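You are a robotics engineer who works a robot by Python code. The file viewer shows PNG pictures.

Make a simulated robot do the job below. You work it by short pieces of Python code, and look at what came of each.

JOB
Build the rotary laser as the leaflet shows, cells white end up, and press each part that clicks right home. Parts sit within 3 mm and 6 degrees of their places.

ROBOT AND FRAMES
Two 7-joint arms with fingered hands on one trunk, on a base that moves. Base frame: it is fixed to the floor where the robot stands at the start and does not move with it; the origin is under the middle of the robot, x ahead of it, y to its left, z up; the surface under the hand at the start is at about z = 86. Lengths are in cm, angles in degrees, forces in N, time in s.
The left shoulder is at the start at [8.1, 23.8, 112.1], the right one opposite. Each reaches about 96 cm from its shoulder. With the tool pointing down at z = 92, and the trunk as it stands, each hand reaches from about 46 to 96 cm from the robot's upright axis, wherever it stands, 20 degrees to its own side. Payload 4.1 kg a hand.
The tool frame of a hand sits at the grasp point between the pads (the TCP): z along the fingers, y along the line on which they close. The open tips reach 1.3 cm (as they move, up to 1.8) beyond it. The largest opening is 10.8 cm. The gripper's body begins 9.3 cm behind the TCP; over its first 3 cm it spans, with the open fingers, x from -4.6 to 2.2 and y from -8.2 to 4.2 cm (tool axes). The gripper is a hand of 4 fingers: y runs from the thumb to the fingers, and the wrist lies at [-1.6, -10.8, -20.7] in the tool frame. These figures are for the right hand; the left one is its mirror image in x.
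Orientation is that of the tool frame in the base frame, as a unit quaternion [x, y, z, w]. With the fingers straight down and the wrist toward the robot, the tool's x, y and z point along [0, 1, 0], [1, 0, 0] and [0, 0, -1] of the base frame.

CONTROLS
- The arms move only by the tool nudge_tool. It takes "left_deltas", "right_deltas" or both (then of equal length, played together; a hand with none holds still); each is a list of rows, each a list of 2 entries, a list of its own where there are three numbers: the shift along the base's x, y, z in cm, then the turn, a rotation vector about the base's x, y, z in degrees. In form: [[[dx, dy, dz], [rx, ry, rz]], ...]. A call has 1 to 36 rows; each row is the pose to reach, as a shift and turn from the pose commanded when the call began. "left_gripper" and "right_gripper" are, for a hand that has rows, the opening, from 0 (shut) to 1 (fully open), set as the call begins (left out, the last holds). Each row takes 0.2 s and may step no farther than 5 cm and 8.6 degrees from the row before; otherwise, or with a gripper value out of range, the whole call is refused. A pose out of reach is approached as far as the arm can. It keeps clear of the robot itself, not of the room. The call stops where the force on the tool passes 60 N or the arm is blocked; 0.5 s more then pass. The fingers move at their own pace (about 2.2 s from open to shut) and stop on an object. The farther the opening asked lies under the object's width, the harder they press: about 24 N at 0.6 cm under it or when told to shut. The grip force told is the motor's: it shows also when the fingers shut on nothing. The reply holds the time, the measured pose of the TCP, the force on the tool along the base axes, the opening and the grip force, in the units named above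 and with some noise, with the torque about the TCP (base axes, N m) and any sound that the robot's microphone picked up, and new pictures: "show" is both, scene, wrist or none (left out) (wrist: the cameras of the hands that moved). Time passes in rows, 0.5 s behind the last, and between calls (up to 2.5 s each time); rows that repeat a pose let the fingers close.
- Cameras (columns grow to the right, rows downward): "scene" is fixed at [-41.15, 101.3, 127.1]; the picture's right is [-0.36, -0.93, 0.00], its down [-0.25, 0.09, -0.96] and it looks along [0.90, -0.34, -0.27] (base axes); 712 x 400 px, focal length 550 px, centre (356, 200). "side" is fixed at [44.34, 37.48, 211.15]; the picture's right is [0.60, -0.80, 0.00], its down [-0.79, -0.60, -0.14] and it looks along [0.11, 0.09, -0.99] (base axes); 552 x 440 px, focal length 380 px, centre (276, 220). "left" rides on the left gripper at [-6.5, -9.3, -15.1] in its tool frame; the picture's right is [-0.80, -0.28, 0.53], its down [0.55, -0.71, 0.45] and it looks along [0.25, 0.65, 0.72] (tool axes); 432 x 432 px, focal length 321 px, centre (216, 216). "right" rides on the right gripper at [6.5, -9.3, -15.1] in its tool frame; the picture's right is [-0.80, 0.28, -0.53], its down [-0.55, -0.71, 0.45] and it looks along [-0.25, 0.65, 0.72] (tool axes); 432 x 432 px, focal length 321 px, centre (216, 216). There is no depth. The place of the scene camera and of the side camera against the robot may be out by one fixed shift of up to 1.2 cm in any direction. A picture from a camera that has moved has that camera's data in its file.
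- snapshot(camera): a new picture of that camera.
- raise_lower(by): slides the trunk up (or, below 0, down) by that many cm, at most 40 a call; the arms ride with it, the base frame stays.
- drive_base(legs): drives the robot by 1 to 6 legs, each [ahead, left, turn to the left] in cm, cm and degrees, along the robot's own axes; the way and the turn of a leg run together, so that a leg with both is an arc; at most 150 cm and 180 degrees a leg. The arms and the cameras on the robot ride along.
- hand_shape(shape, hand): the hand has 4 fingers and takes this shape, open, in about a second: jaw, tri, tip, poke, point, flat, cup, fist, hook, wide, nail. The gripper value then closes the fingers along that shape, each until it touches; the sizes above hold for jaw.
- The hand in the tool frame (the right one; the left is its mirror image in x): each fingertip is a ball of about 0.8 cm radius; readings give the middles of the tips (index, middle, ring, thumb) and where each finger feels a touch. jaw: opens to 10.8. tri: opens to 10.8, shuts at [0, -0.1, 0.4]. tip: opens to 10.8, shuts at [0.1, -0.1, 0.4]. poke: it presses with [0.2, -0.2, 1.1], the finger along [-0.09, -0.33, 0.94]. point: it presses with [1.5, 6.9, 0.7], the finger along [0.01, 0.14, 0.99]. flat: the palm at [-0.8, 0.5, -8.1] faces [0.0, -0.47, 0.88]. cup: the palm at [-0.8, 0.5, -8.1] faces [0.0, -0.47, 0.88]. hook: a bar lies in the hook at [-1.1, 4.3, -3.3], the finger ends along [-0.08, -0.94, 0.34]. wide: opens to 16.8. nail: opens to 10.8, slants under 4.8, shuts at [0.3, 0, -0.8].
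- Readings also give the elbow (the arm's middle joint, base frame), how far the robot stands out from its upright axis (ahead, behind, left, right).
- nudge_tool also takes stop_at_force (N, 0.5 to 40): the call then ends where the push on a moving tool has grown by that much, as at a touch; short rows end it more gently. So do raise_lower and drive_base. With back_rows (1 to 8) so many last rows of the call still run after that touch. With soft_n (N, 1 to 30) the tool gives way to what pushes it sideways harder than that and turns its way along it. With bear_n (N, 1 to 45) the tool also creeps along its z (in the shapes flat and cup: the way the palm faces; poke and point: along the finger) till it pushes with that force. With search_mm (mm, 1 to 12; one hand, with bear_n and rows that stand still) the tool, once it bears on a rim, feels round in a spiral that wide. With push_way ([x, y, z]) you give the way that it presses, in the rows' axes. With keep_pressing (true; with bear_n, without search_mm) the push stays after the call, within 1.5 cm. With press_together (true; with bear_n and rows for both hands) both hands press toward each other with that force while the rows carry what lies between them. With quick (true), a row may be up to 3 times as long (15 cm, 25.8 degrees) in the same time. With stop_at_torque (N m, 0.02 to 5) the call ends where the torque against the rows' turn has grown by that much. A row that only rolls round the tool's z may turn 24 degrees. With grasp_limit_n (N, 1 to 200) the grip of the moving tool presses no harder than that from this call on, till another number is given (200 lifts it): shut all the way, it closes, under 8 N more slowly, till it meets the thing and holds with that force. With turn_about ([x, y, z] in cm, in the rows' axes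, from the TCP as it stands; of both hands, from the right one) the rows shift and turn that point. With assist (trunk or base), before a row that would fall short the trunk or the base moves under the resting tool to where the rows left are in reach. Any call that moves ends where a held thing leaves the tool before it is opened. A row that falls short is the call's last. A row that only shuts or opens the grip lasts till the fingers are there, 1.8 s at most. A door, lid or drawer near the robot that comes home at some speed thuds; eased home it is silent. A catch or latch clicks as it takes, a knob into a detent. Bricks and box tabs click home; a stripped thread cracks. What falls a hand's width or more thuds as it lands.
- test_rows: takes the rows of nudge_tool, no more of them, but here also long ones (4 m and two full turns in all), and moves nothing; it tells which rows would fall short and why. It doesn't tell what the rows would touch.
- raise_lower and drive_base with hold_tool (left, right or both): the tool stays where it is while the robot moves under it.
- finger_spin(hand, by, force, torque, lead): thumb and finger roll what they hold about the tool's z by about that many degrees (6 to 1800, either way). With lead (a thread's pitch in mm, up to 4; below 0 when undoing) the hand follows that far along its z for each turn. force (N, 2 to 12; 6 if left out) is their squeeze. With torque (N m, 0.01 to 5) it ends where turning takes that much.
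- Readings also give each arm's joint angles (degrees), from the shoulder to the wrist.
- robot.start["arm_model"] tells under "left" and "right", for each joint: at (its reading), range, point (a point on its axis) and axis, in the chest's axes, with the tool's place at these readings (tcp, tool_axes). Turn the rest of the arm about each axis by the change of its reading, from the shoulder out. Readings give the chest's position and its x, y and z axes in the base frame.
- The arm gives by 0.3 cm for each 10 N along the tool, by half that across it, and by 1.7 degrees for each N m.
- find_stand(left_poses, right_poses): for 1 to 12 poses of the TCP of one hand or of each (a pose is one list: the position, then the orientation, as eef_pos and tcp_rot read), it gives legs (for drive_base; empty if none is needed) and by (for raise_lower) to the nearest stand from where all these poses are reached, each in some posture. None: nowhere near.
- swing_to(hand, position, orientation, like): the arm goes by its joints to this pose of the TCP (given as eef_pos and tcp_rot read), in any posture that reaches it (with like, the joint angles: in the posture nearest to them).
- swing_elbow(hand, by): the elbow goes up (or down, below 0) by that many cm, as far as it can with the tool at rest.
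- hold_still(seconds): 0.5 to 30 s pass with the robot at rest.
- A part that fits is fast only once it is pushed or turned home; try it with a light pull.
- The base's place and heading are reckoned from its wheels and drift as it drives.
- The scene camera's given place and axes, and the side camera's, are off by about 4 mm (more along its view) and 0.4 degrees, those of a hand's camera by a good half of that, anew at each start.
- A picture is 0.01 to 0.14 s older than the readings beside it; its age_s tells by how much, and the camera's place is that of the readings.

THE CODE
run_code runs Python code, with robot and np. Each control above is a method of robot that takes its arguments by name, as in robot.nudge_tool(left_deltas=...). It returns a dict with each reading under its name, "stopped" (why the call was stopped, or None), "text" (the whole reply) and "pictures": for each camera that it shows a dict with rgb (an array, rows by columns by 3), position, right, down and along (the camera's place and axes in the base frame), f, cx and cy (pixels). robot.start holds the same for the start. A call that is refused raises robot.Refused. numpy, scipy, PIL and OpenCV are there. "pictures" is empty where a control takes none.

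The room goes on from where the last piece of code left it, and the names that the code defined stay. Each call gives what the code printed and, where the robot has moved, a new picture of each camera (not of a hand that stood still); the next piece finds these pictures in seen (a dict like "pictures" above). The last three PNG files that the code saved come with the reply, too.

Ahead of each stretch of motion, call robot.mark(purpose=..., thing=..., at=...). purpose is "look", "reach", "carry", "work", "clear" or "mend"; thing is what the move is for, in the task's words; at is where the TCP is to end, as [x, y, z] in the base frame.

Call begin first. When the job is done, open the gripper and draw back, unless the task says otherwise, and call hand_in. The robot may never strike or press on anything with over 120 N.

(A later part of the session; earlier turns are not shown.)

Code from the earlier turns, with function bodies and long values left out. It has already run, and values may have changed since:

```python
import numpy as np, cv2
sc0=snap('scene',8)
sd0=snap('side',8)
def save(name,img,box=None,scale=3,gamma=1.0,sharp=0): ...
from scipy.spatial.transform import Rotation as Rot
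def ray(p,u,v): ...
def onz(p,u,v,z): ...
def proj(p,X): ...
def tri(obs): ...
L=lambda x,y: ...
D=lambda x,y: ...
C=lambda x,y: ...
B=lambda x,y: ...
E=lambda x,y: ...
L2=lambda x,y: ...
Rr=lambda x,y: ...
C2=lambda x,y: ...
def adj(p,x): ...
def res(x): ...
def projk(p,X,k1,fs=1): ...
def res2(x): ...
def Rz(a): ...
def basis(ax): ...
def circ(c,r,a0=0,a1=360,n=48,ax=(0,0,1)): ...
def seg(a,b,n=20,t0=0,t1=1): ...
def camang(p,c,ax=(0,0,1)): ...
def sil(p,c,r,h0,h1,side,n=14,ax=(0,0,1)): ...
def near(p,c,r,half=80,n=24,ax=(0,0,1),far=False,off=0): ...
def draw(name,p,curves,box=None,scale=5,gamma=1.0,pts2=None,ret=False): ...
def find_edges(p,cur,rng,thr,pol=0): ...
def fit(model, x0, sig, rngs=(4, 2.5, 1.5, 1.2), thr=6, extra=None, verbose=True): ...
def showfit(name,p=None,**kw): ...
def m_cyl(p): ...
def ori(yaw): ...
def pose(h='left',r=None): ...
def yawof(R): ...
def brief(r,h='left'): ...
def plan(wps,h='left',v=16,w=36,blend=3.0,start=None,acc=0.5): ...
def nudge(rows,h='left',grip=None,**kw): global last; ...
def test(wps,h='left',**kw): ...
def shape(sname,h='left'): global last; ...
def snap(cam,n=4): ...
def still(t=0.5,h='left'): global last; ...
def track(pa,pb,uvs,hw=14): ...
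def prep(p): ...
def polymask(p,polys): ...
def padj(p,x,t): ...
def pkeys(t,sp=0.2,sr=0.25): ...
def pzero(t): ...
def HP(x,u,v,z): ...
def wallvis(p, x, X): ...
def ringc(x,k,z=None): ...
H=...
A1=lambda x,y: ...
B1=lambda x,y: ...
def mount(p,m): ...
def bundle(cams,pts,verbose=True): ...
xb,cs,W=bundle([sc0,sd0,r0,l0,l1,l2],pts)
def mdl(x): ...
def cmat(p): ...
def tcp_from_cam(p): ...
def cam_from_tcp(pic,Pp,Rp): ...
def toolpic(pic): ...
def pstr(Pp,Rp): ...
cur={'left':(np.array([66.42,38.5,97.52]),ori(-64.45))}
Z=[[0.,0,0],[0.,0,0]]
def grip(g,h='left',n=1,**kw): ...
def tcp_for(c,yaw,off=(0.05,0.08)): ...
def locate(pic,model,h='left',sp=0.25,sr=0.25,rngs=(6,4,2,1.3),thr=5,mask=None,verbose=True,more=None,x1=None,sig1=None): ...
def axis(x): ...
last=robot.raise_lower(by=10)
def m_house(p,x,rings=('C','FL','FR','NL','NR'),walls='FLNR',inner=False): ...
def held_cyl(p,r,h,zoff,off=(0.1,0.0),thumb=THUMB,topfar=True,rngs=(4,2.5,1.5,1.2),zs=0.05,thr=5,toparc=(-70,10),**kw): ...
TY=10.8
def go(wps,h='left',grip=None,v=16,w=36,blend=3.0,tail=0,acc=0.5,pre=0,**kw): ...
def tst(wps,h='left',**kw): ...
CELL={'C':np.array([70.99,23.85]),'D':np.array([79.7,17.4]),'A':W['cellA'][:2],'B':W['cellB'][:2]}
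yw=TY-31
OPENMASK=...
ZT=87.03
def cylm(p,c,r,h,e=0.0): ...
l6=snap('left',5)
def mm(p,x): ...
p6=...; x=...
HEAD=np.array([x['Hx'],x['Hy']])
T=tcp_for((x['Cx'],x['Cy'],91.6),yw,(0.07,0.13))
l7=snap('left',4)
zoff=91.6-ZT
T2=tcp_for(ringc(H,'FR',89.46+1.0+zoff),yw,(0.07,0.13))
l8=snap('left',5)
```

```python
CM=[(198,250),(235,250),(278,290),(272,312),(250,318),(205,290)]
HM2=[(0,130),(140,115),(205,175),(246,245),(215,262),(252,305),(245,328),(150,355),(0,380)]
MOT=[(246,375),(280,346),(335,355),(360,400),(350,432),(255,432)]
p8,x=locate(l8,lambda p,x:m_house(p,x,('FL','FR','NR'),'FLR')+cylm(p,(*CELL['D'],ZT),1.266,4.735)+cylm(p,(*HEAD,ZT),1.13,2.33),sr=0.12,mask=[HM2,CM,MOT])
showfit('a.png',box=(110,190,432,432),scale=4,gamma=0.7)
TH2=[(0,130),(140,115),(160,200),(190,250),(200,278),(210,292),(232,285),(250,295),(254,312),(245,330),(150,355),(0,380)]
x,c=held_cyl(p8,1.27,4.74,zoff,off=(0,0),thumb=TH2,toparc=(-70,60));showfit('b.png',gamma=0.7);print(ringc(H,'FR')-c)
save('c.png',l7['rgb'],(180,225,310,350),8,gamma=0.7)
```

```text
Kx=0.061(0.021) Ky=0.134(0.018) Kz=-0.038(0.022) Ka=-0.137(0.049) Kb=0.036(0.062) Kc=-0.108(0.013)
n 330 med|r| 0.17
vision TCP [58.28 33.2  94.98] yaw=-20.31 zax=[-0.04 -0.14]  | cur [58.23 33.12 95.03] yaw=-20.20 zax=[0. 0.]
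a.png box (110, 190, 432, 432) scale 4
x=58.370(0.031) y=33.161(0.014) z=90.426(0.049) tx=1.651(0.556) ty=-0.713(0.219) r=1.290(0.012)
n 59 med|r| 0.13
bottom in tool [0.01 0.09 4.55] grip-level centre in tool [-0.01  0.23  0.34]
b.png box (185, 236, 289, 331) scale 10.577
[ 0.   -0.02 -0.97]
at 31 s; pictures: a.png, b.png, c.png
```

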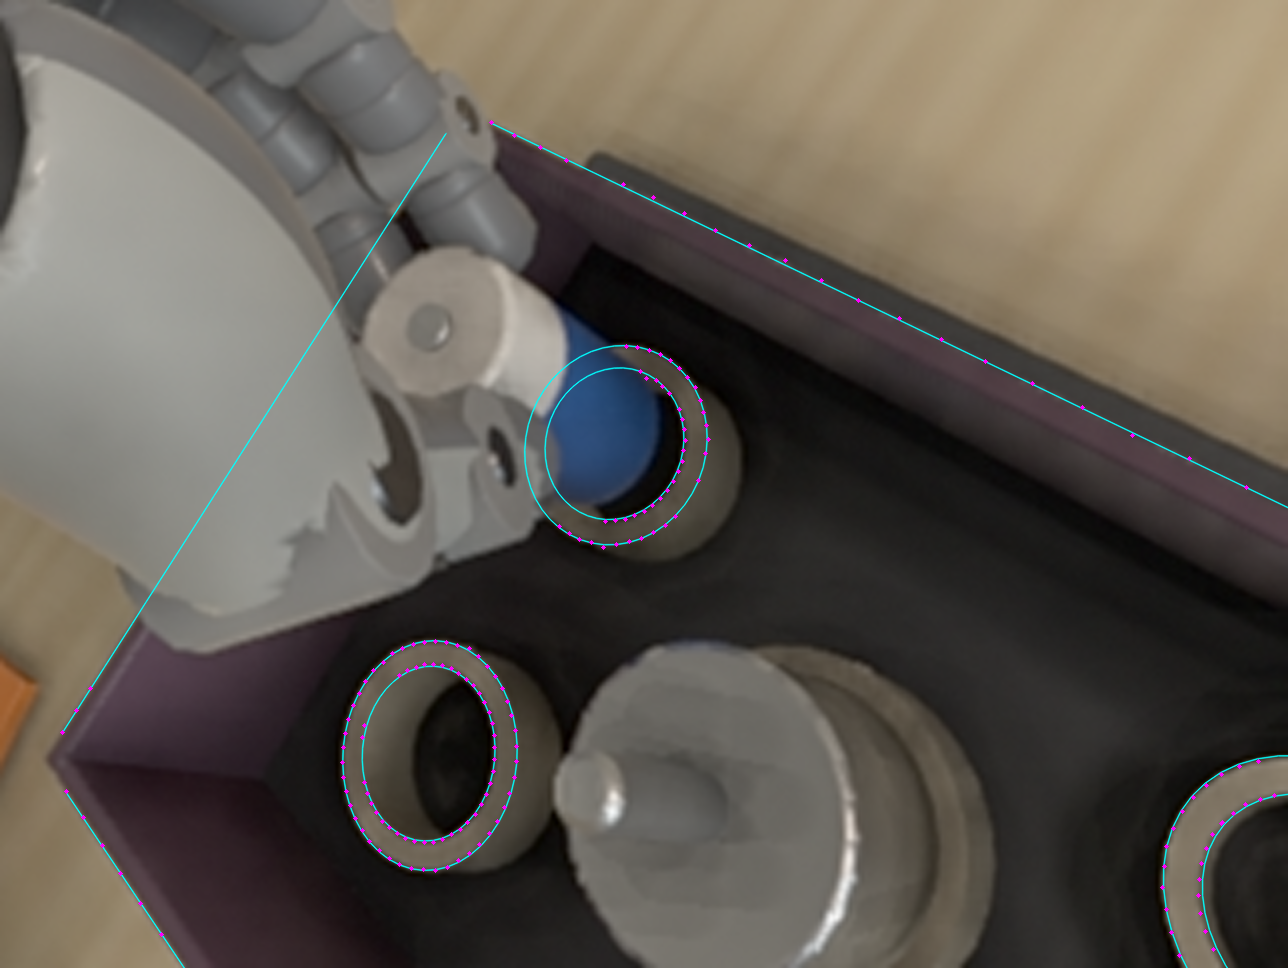

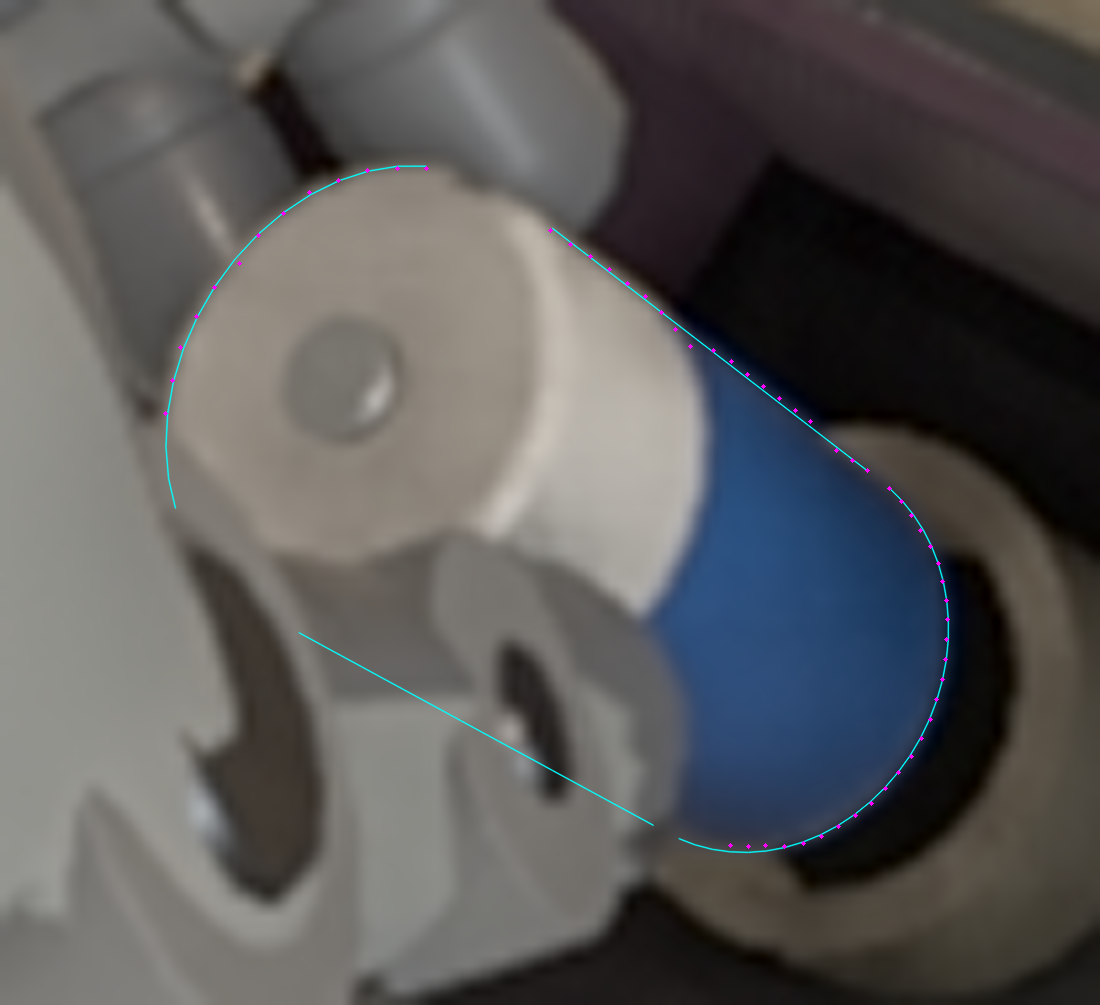

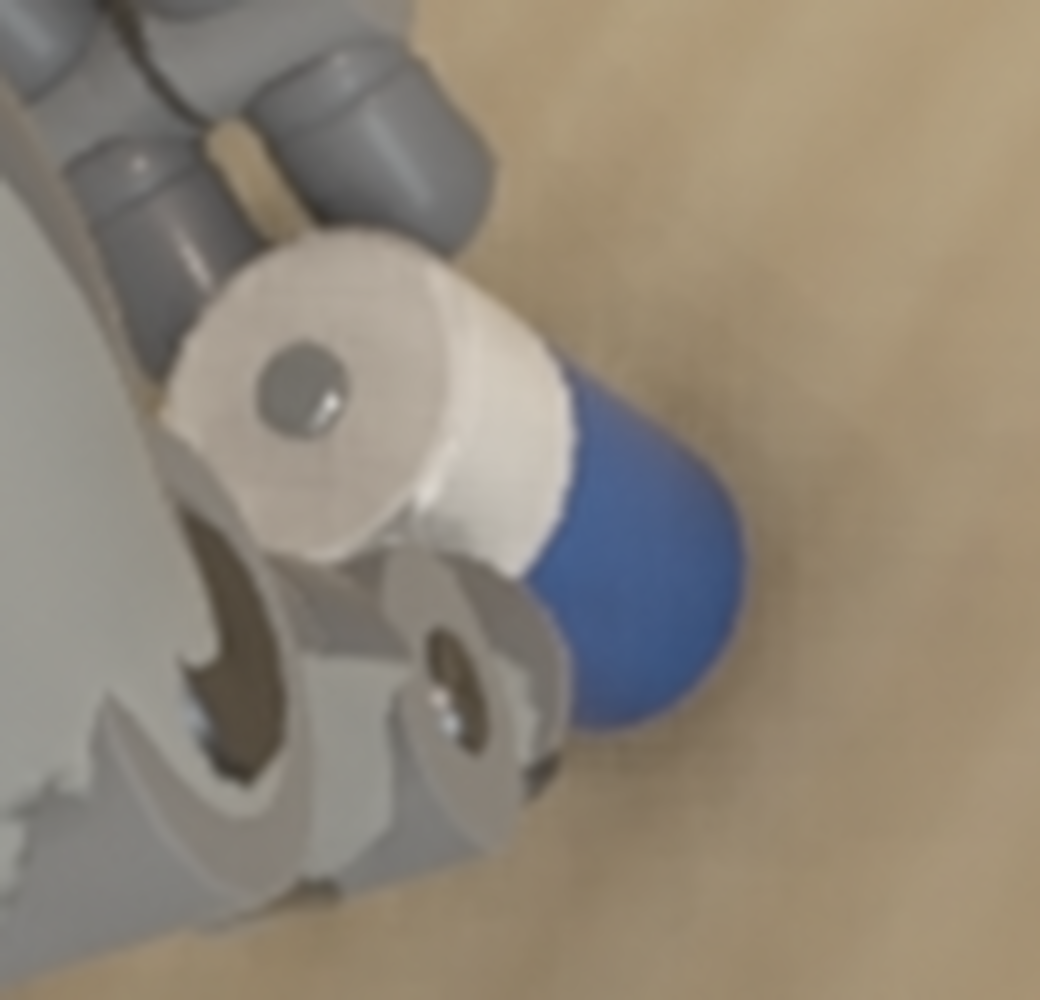

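```python
def insert(p,c,ax,target,depth,gain=0.7,force=6,v=2.0,dyaw=0,first=0.4,**kw):
    # p: located picture, c: part's reference point, ax: its axis ; target xy
    Pp=tcp_from_cam(p)[0];Rp=cur['left'][1];cur['left']=(Pp,Rp)
    dR=Rot.from_rotvec(np.cross(ax,[0,0,1])*gain+np.radians([0,0,dyaw]))
    Pn=np.array([target[0],target[1],c[2]])+dR.apply(Pp-c)
    return go([(Pn-[0,0,first],dR*Rp),(Pn-[0,0,depth],None)],v=v,w=12,blend=0.2,acc=0.3,stop_at_force=force,**kw)
r=insert(p8,c,axis(x),ringc(H,'FR'),3.0)
l9=snap('left',4)
p9,_=locate(l9,lambda p,x:m_house(p,x,('FL','FR','NR'),'FLR')+cylm(p,(*CELL['D'],ZT),1.266,4.735),sr=0.12,mask=[HM2,CM,MOT])
showfit('a.png',box=(110,190,432,432),scale=4,gamma=0.7)
print(track(l8,l9,[(217,272)],6))
```

```text
t=33.5 stop=stopped in row 10 (left hand): the force on the tool changed by as much as was asked; the commanded pose now lies on the row's line, as far along as the tool got pos=[58.25 33.03 92.64] yaw=-20.37 z_axis=[ 1.57 -0.45] F=[0.1, -0.4, 0.0] T=[-0.02, -0.13, -0.08] gap=1.59 grip=23.8
   | left_touch: [[-0.74, 1.11, 0.42], [0.63, 1.11, 0.5], -, [0.0, -1.29, 0.27]]
   | left joints allow a turn about the tool's z of: [210.0, -70.0]
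   | stopped in row 10 (left hand): the force on the tool changed by as much as was asked; the commanded pose now lies on the row's line, as far along as the tool got
Kx=-0.111(0.022) Ky=0.131(0.024) Kz=0.146(0.027) Ka=-0.018(0.074) Kb=0.016(0.074) Kc=-0.020(0.019)
n 214 med|r| 0.23
vision TCP [58.14 33.15 92.78] yaw=-20.38 zax=[ 1.55 -0.46]  | cur [58.25 33.03 92.64] yaw=-20.37 zax=[ 1.57 -0.45]
a.png box (110, 190, 432, 432) scale 4
[[0.4  0.89]]
at 34 s; pictures: scene, left, side, a.png
```

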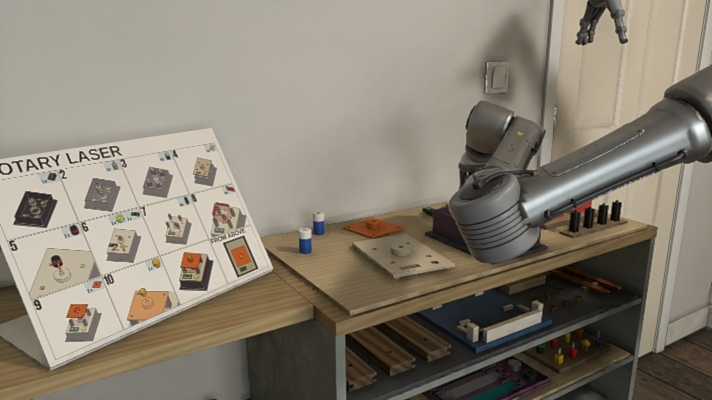

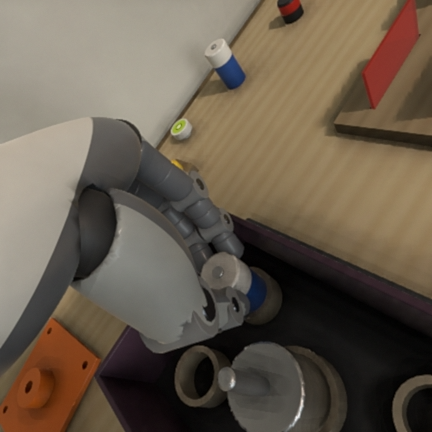

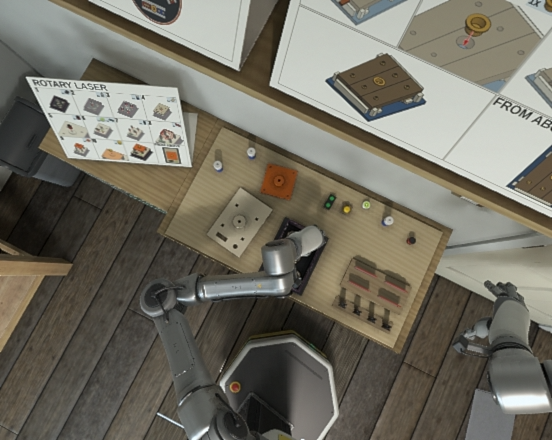

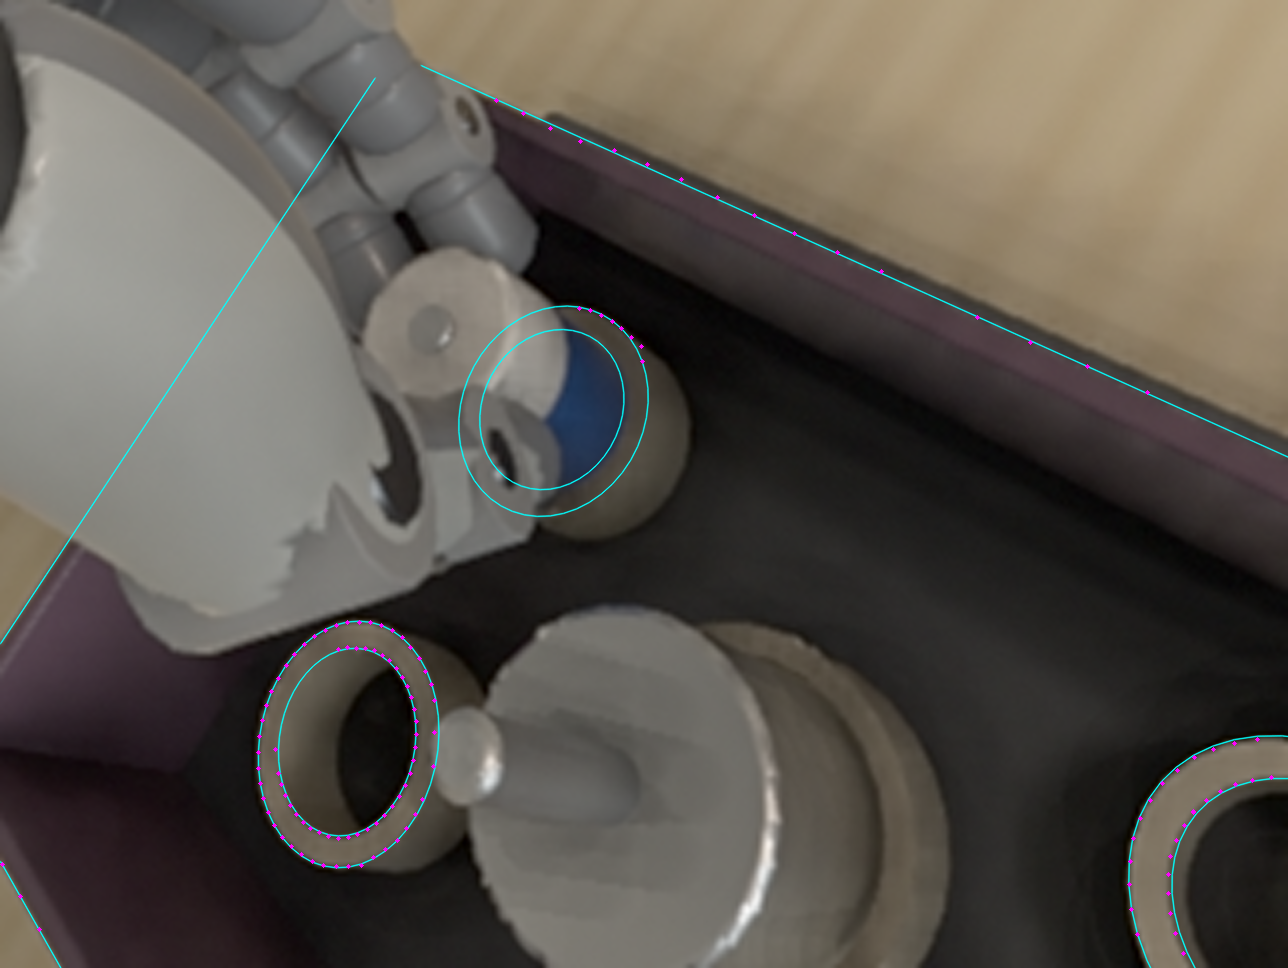

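```python
def onaxis(p,u,v,xy):
    o,d=ray(p,u,v);t=((np.array(xy[:2])-o[:2])@d[:2])/(d[:2]@d[:2]);X=o+t*d;return X[2],np.linalg.norm(X[:2]-xy[:2])
def nub(p,c,r=0.35):
    q=dict(p);q.pop('mask',None)
    x=fit(lambda x:[(q,circ((x['x'],x['y'],c[2]),x['r'],n=24))],dict(x=c[0],y=c[1],r=r),dict(x=.5,y=.5,r=.1),rngs=(4,2,1.3),verbose=False)
    return proj(q,(x['x'],x['y'],c[2])),x
uv,xx=nub(p6,(71.0,23.875,91.95));print(uv,xx,onaxis(p6,*uv,(71.001,23.875)))
uv,xx=nub(p9,(*ringc(H,'FR')[:2],93.1));print(uv,xx,onaxis(p9,*uv,ringc(H,'FR')))
print(last['left_elbow'],last['left_joint angles'])
still(0.6)
print(last['left_torque'])
save('a.png',l9['rgb'],(170,170,310,350),7,gamma=0.6)
```

```text
[236.28 285.21] {'x': np.float64(71.01926635417037), 'y': np.float64(23.868235718162406), 'r': np.float64(0.3604844748715798)} (np.float64(91.97395340436282), np.float64(0.010824611594439199))
[217.42 272.27] {'x': np.float64(58.35052641949645), 'y': np.float64(33.10220532213996), 'r': np.float64(0.37208164961503387)} (np.float64(93.063863876818), np.float64(0.03066186128764552))
[19.91, 56.0, 104.68] [18.8, 60.6, -21.6, 125.4, 48.5, -69.8, 28.7]
t=34.1 stop=None pos=[58.25 33.04 92.64] yaw=-20.36 z_axis=[ 1.47 -0.51] F=[-0.8, -0.6, 0.6] T=[0.03, -0.13, -0.02] gap=1.6 grip=23.6
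   | left_mean force: [-0.35, -0.55, 0.77]
   | left_touch: [[-0.63, 1.1, 0.42], [0.58, 1.17, 0.48], -, [0.04, -1.34, 0.33]]
[0.03, -0.13, -0.02]
at 34 s; pictures: scene, side, a.png
```

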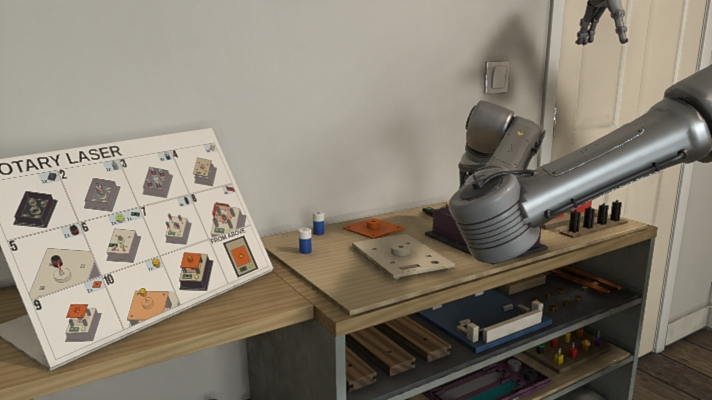

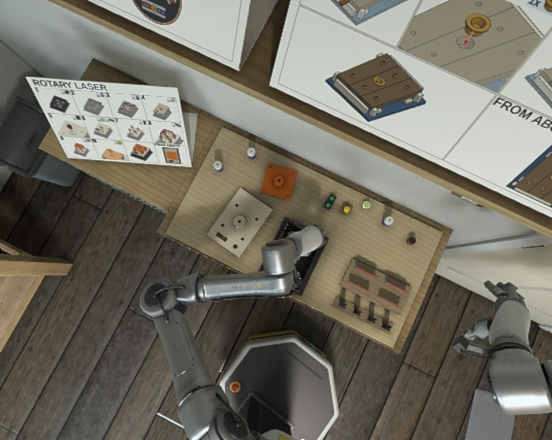

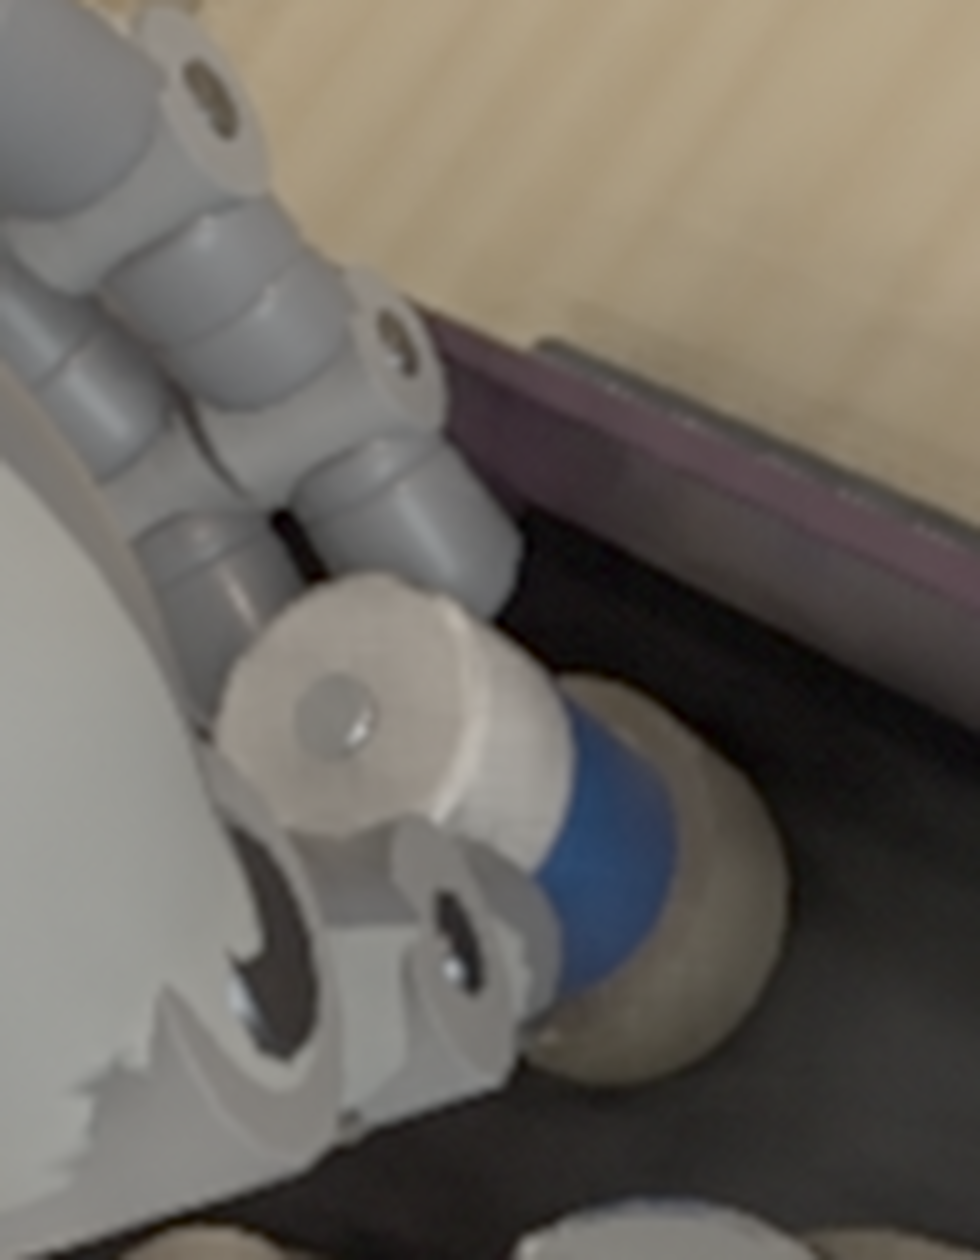

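```python
cur['left']=(tcp_from_cam(p9)[0],cur['left'][1])
robot.mark(purpose="work",thing="cell",at=[58.15,33.15,92.5])
r=nudge([Z]*6,bear_n=15)
l10=snap('left',4)
p10,_=locate(l10,lambda p,x:m_house(p,x,('FL','FR','NR'),'FLR')+cylm(p,(*CELL['D'],ZT),1.266,4.735),sr=0.2,mask=[HM2,CM,MOT])
uv,xx=nub(p10,(*ringc(H,'FR')[:2],92.9));print(uv,onaxis(p10,*uv,ringc(H,'FR')))
```

```text
t=35.8 stop=None pos=[58.32 33.09 92.12] yaw=-20.38 z_axis=[ 2.64 -0.39] F=[-6.4, -0.5, 12.9] T=[0.02, -0.71, -0.1] gap=1.63 grip=23.9
   | left_mean force: [-4.55, -0.24, 10.28]
   | left_touch: [[-0.63, 0.99, 0.3], [0.47, 1.1, 0.66], -, [-0.04, -1.33, 0.31]]
   | left joints allow a turn about the tool's z of: [210.0, -70.0]
Kx=-0.194(0.027) Ky=0.131(0.029) Kz=-0.495(0.038) Ka=-0.417(0.098) Kb=-0.660(0.101) Kc=-0.120(0.020)
n 206 med|r| 0.23
vision TCP [58.11 33.15 92.4 ] yaw=-20.48 zax=[ 2.22 -0.87]  | cur [58.14 33.15 92.78] yaw=-20.37 zax=[ 1.57 -0.45]
[217.5  272.65] (np.float64(92.63185899581909), np.float64(0.006794511846371299))
at 36 s; pictures: scene, left, side
```

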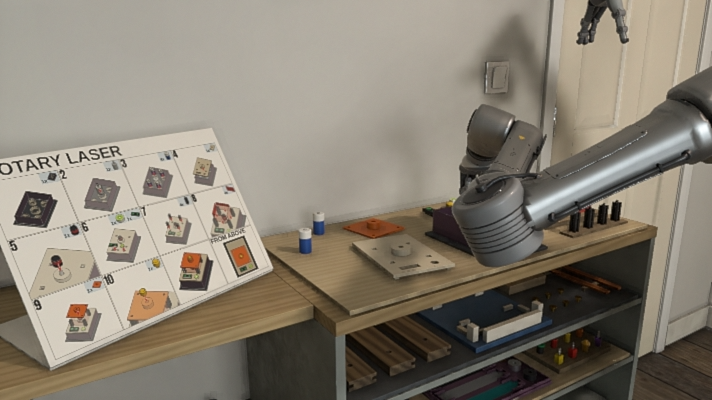

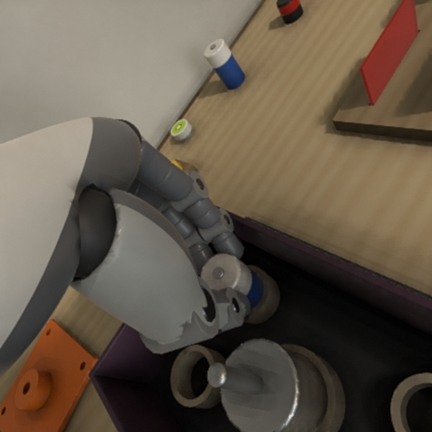

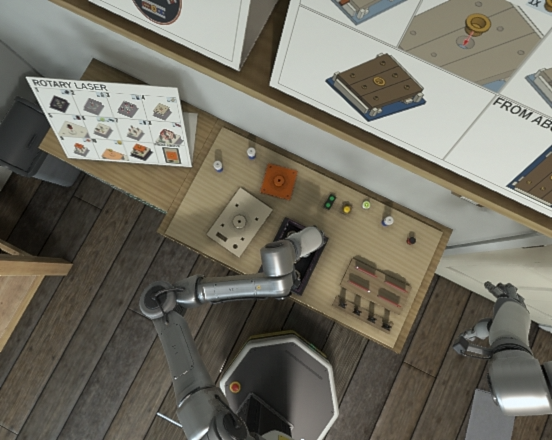

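```python
cur['left']=(np.array([58.14,33.15,92.0]),cur['left'][1])
robot.mark(purpose="clear",thing="cell",at=[58.15,33.15,98.5])
go([((58.14,33.15,92.95),None)],v=3,acc=0.2)
go([((58.05,33.18,94.0),None),((58.2,33.15,98.0),ori(TY-31))],grip=2.8,v=9,acc=0.7,blend=1)
l11=snap('left',4)
yw=TY-17;T=tcp_for((*CELL['D'],91.65),yw,(0.02,0.15))
tst([((T[0]-3,T[1]+2,97.5),yw),((T[0],T[1],91.6),yw)]);tst([(ringc(H,'NR',100),yw),(ringc(H,'NR',92.3),yw)]);tst([(ringc(H,'NL',100),TY+10),(ringc(H,'NL',92.3),None)])
sc1=snap('scene',3);sd1=snap('side',3)
print(track(sc0,sc1,[(540,248),(536,222)],5),track(sd0,sd1,[(300,290),(264,272)],5))
```

```text
t=36.9 stop=None pos=[58.1  33.   92.51] yaw=-20.46 z_axis=[ 1.79 -0.57] F=[-1.6, 0.5, -0.8] T=[0.02, -0.23, -0.08] gap=1.57 grip=24.2
   | left_touch: [[-0.73, 0.98, 0.35], [0.47, 1.16, 0.64], -, [-0.03, -1.28, 0.3]]
   | left joints allow a turn about the tool's z of: [210.0, -70.0]
t=38.7 stop=None pos=[58.31 33.09 97.47] yaw=-19.63 z_axis=[ 0.04 -0.25] F=[0.2, -0.2, -0.5] T=[-0.01, -0.04, -0.02] gap=2.91 grip=0.1
   | left joints allow a turn about the tool's z of: [210.0, -120.0]
10 every row is in reach
7 every row is in reach
10 left hand would fall short: row 7 (row 7: joint 4, 6 at its end (1 is at the shoulder); short by 1.9 cm and 5.0 degrees; another posture of the arm reaches the last pose; with assist the robot looks for a place from which the rows are in reach)
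[[-0.2   0.28]
 [-0.17 -0.17]] [[-0.98 -0.63]
 [36.03  1.85]]
at 39 s; pictures: scene, left, side
```

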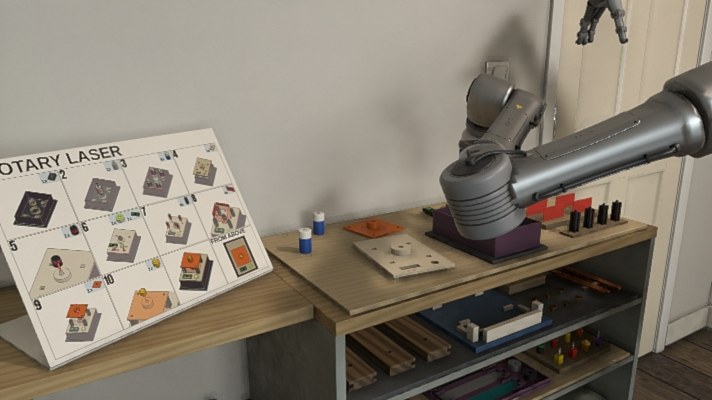

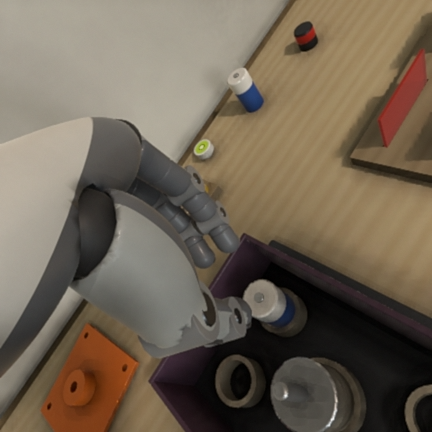

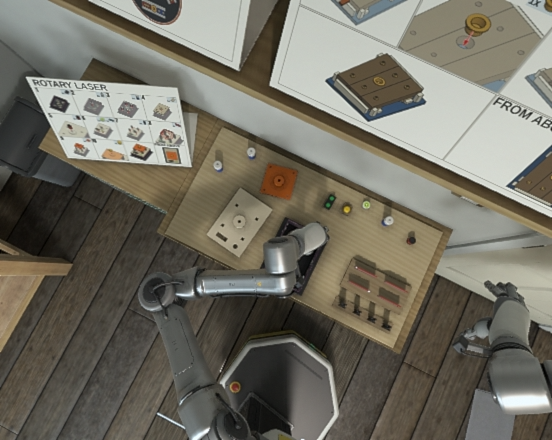

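```python
cur['left']=(np.array([58.25,33.12,97.65]),ori(-19.7))
MOT2=[(266,385),(290,354),(335,355),(368,400),(355,432),(270,432)]
def mm(p,x): return m_house(p,x,('FL','NR'),'FLR')+cylm(p,(*CELL['D'],ZT),1.266,4.735)+cylm(p,(*HEAD,ZT),1.13,2.33)
p11,x=locate(l11,mm,sr=0.12,mask=[OPENMASK,MOT2],sig1=dict(hx=.3,hy=.3,hyaw=1))
showfit('a.png',box=(130,200,432,432),scale=4,gamma=0.7)
uv,xx=nub(p11,(*ringc(H,'FR')[:2],92.85));print(uv,onaxis(p11,*uv,ringc(x,'FR')))
uv,xx=nub(p11,(H['hx'],H['hy'],96.1),0.4);print(uv,xx,onaxis(p11,*uv,ringc(x,'C')))
print(last['left_elbow'],last['left_joint angles'])
```

```text
Kx=-0.197(0.075) Ky=0.190(0.059) Kz=-0.001(0.026) Ka=-0.271(0.053) Kb=-0.175(0.088) Kc=0.002(0.084) hx=52.303(0.053) hy=35.091(0.044) hyaw=10.793(0.093)
n 288 med|r| 0.13
vision TCP [58.1  33.24 97.67] yaw=-19.70 zax=[ 0.17 -0.27]  | cur [58.25 33.12 97.65] yaw=-19.70 zax=[0. 0.]
a.png box (130, 200, 432, 432) scale 4
[258.95 297.56] (np.float64(92.75466161557165), np.float64(0.02374619911082848))
[278.95 390.15] {'x': np.float64(52.36404383566192), 'y': np.float64(35.09552245477563), 'r': np.float64(0.4388300917500655)} (np.float64(96.21702272937773), np.float64(0.036559930374826))
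[21.6, 56.53, 107.59] [23.9, 63.6, -19.7, 127.0, 55.0, -75.3, 31.0]
at 39 s; pictures: a.png
```

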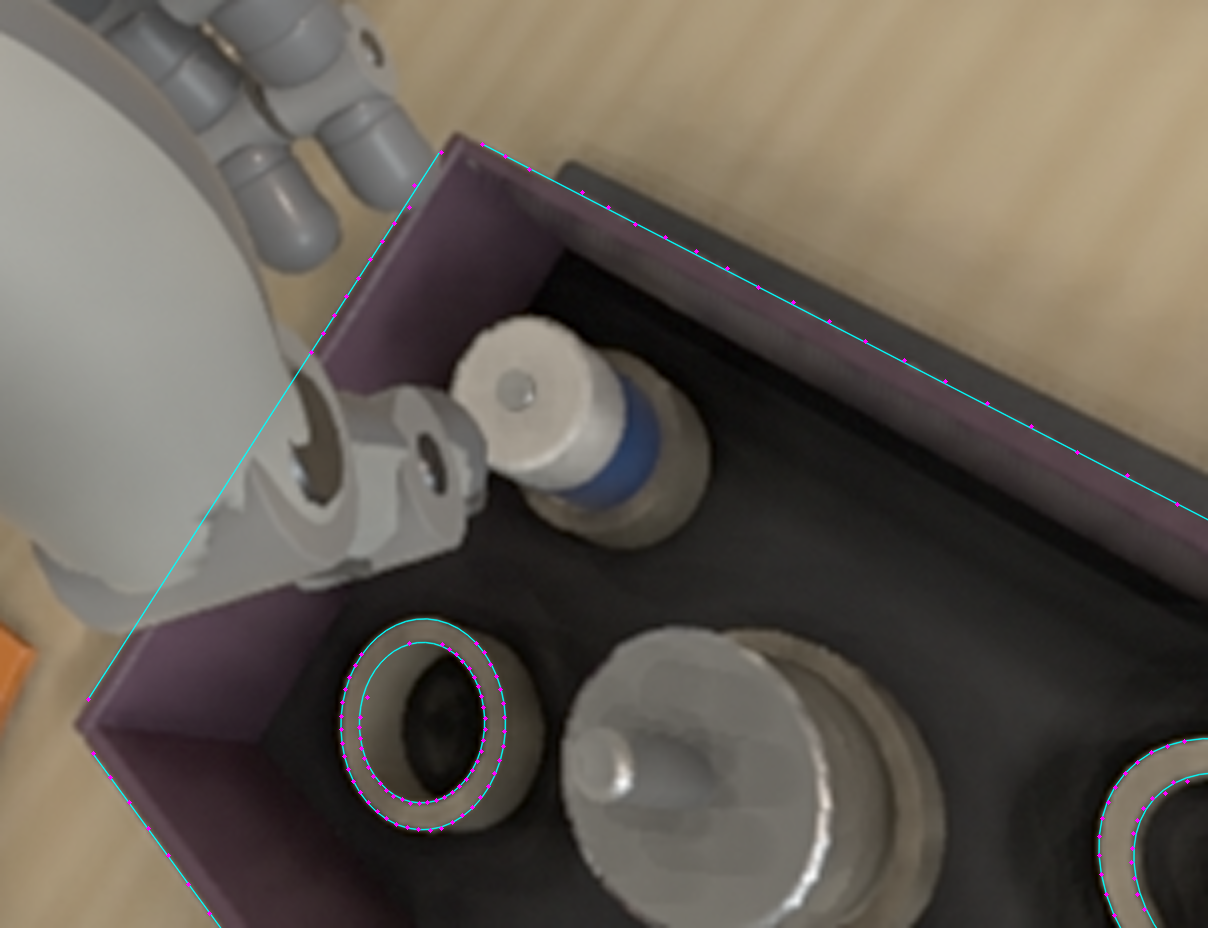

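```python
ZF=87.83
cur['left']=(np.array([58.2,33.18,97.66]),ori(-19.7))
robot.mark(purpose="reach",thing="cell",at=list(map(float,T)))
r=go([((T[0]-3.5,T[1]+2.5,97.7),yw-2),((T[0],T[1],94.2),yw)],grip=4.2,blend=4,v=20,tail=2)
def look_cell(xy,more=None):
    pic=snap('left',5)
    def mm(p,x): return cylm(p,(x['Cx'],x['Cy'],ZT),1.27,4.735)+(more(p) if more else [])
    p,x=locate(pic,mm,sp=0.12,sr=0.1,mask=[OPENMASK],x1=dict(Cx=xy[0],Cy=xy[1]),sig1=dict(Cx=.3,Cy=.3))
    showfit('a.png')
    cur['left']=(tcp_from_cam(p)[0],cur['left'][1]);return p,np.array([x['Cx'],x['Cy']])
p12,cxy=look_cell(CELL['D'],lambda p:cylm(p,(*HEAD,ZT),1.13,2.33))
```

```text
t=41.1 stop=None pos=[79.85 17.25 94.15] yaw=-6.48 z_axis=[-0.39  0.27] F=[0.2, 0.1, 0.0] T=[-0.01, -0.03, 0.0] gap=4.09 grip=0.0
   | left_mean force: [0.03, -0.11, 0.15]
   | left joints allow a turn about the tool's z of: [80.0, -100.0]
Kx=-0.107(0.043) Ky=-0.009(0.039) Kz=0.147(0.038) Ka=0.079(0.089) Kb=0.094(0.092) Kc=-0.009(0.099) Cx=79.644(0.021) Cy=17.432(0.022)
n 136 med|r| 0.26
vision TCP [79.45 17.38 94.34] yaw=-6.21 zax=[-0.09  0.08]  | cur [79.58 17.37 94.2 ] yaw=-6.20 zax=[0. 0.]
a.png box (209, 176, 427, 338) scale 5.046
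at 41 s; pictures: scene, left, side, a.png
```

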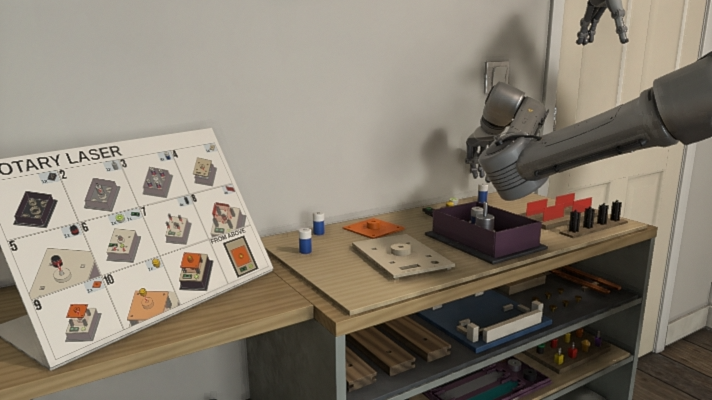

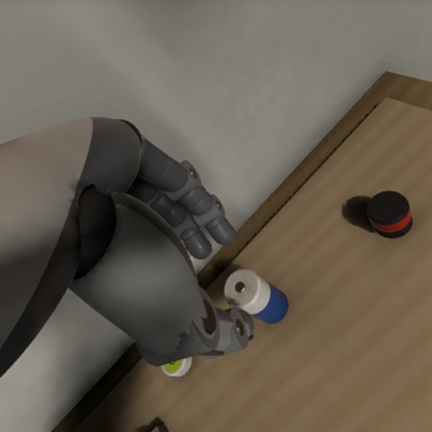

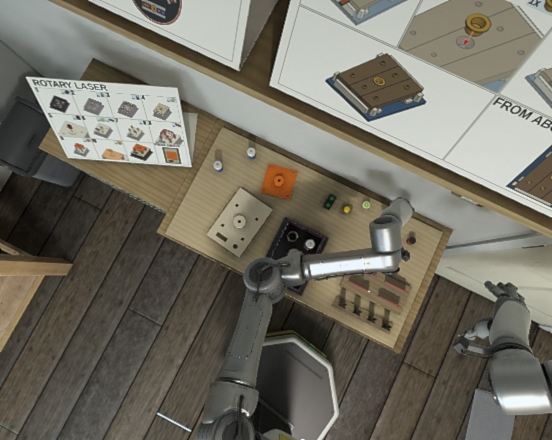

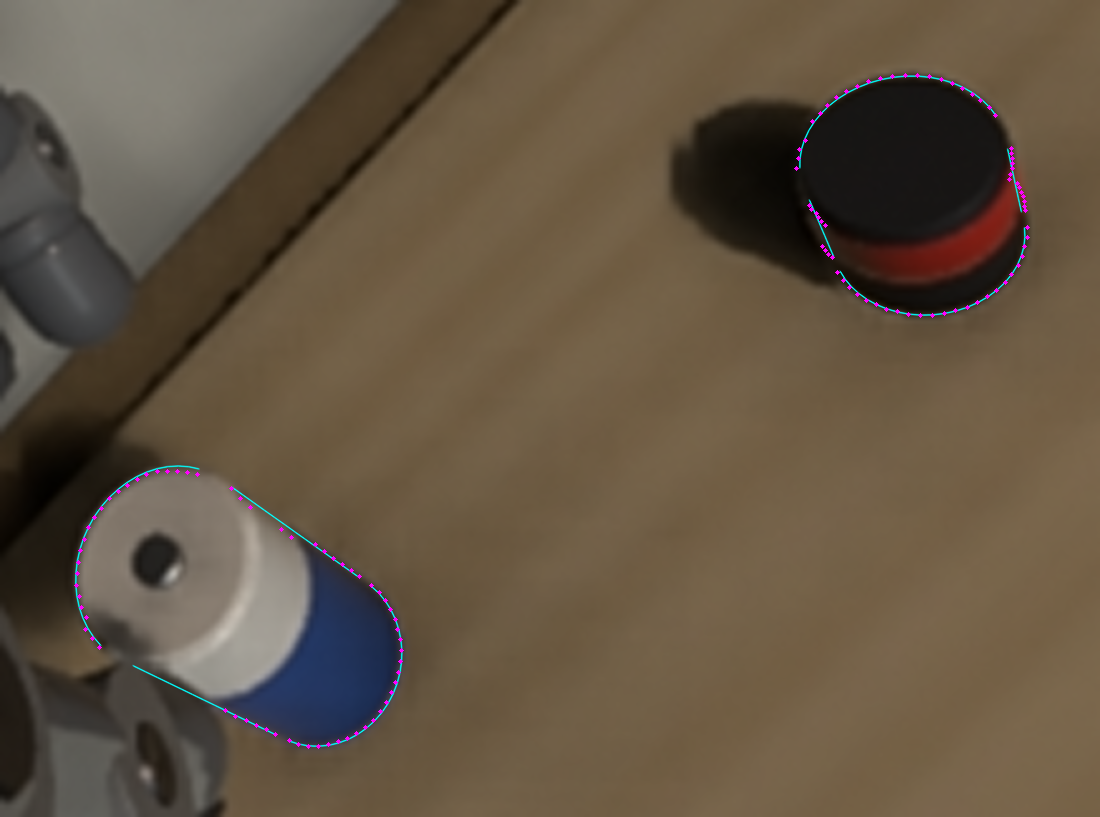

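```python
def pick_cell(cxy,yw,z=91.65):
    T=tcp_for((*cxy,z),yw,(0.02,0.15));go([(T,yw)],v=6);grip(0,grasp_limit_n=14);return T,z-ZT
T,zoff=pick_cell(cxy,yw)
T2=tcp_for(ringc(H,'NR',89.46+1.0+zoff),yw,(0.02,0.12))
robot.mark(purpose="carry",thing="cell",at=[float(T2[0]),float(T2[1]),92.5])
r=go([((T[0],T[1],99.8),None),((T2[0]+5,T2[1]-5,100.2),None),((T2[0],T2[1],100),None),(T2,None)],blend=2.5,v=18,tail=2)
print(r['left_elbow'],r['left_joint angles'])
l13=snap('left',5)
```

```text
t=42.4 stop=None pos=[79.75 17.25 91.41] yaw=-6.48 z_axis=[-0.39  0.27] F=[1.0, -1.0, 0.5] T=[-0.01, -0.03, -0.03] gap=4.09 grip=0.0
   | left joints allow a turn about the tool's z of: [80.0, -90.0]
t=43.9 stop=None pos=[79.74 17.25 91.41] yaw=-6.48 z_axis=[-0.39  0.27] F=[-0.5, 0.7, 0.0] T=[0.01, 0.0, 0.03] gap=2.06 grip=9.8
   | left_mean force: [-0.07, 0.08, -0.04]
   | left_touch: [[-0.61, 1.02, 0.45], [0.7, 1.13, 0.35], -, [0.15, -1.23, 0.26]]
   | left joints allow a turn about the tool's z of: [80.0, -90.0]
[[-0.89, 1.58, 0.41], [0.8, 1.57, 0.39], [2.67, -0.73, -6.16], [0.07, -1.89, 0.23]] [('left_touch', [[-0.61, 1.02, 0.45], [0.7, 1.13, 0.35], None, [0.15, -1.23, 0.26]])]
t=47.5 stop=None pos=[50.02 28.91 99.84] yaw=-6.49 z_axis=[-0.25 -0.07] F=[-0.5, -0.4, -1.5] T=[0.01, 0.05, 0.02] gap=1.85 grip=14.4
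   | left_touch: [[-0.68, 1.1, 0.46], [0.79, 1.06, 0.42], -, [0.15, -1.24, 0.34]]
   | left hand out of reach, approached as far as the arm can: row 13 (row 13: joint 4, 6 at its end (1 is at the shoulder); short by 1.8 cm and 0.0 degrees)
   | left joints allow a turn about the tool's z of: [250.0, 0.0]
[23.25, 43.74, 93.22] [20.1, 33.6, -5.2, 144.5, 34.8, -115.3, 34.0]
at 47 s; pictures: scene, left, side
```

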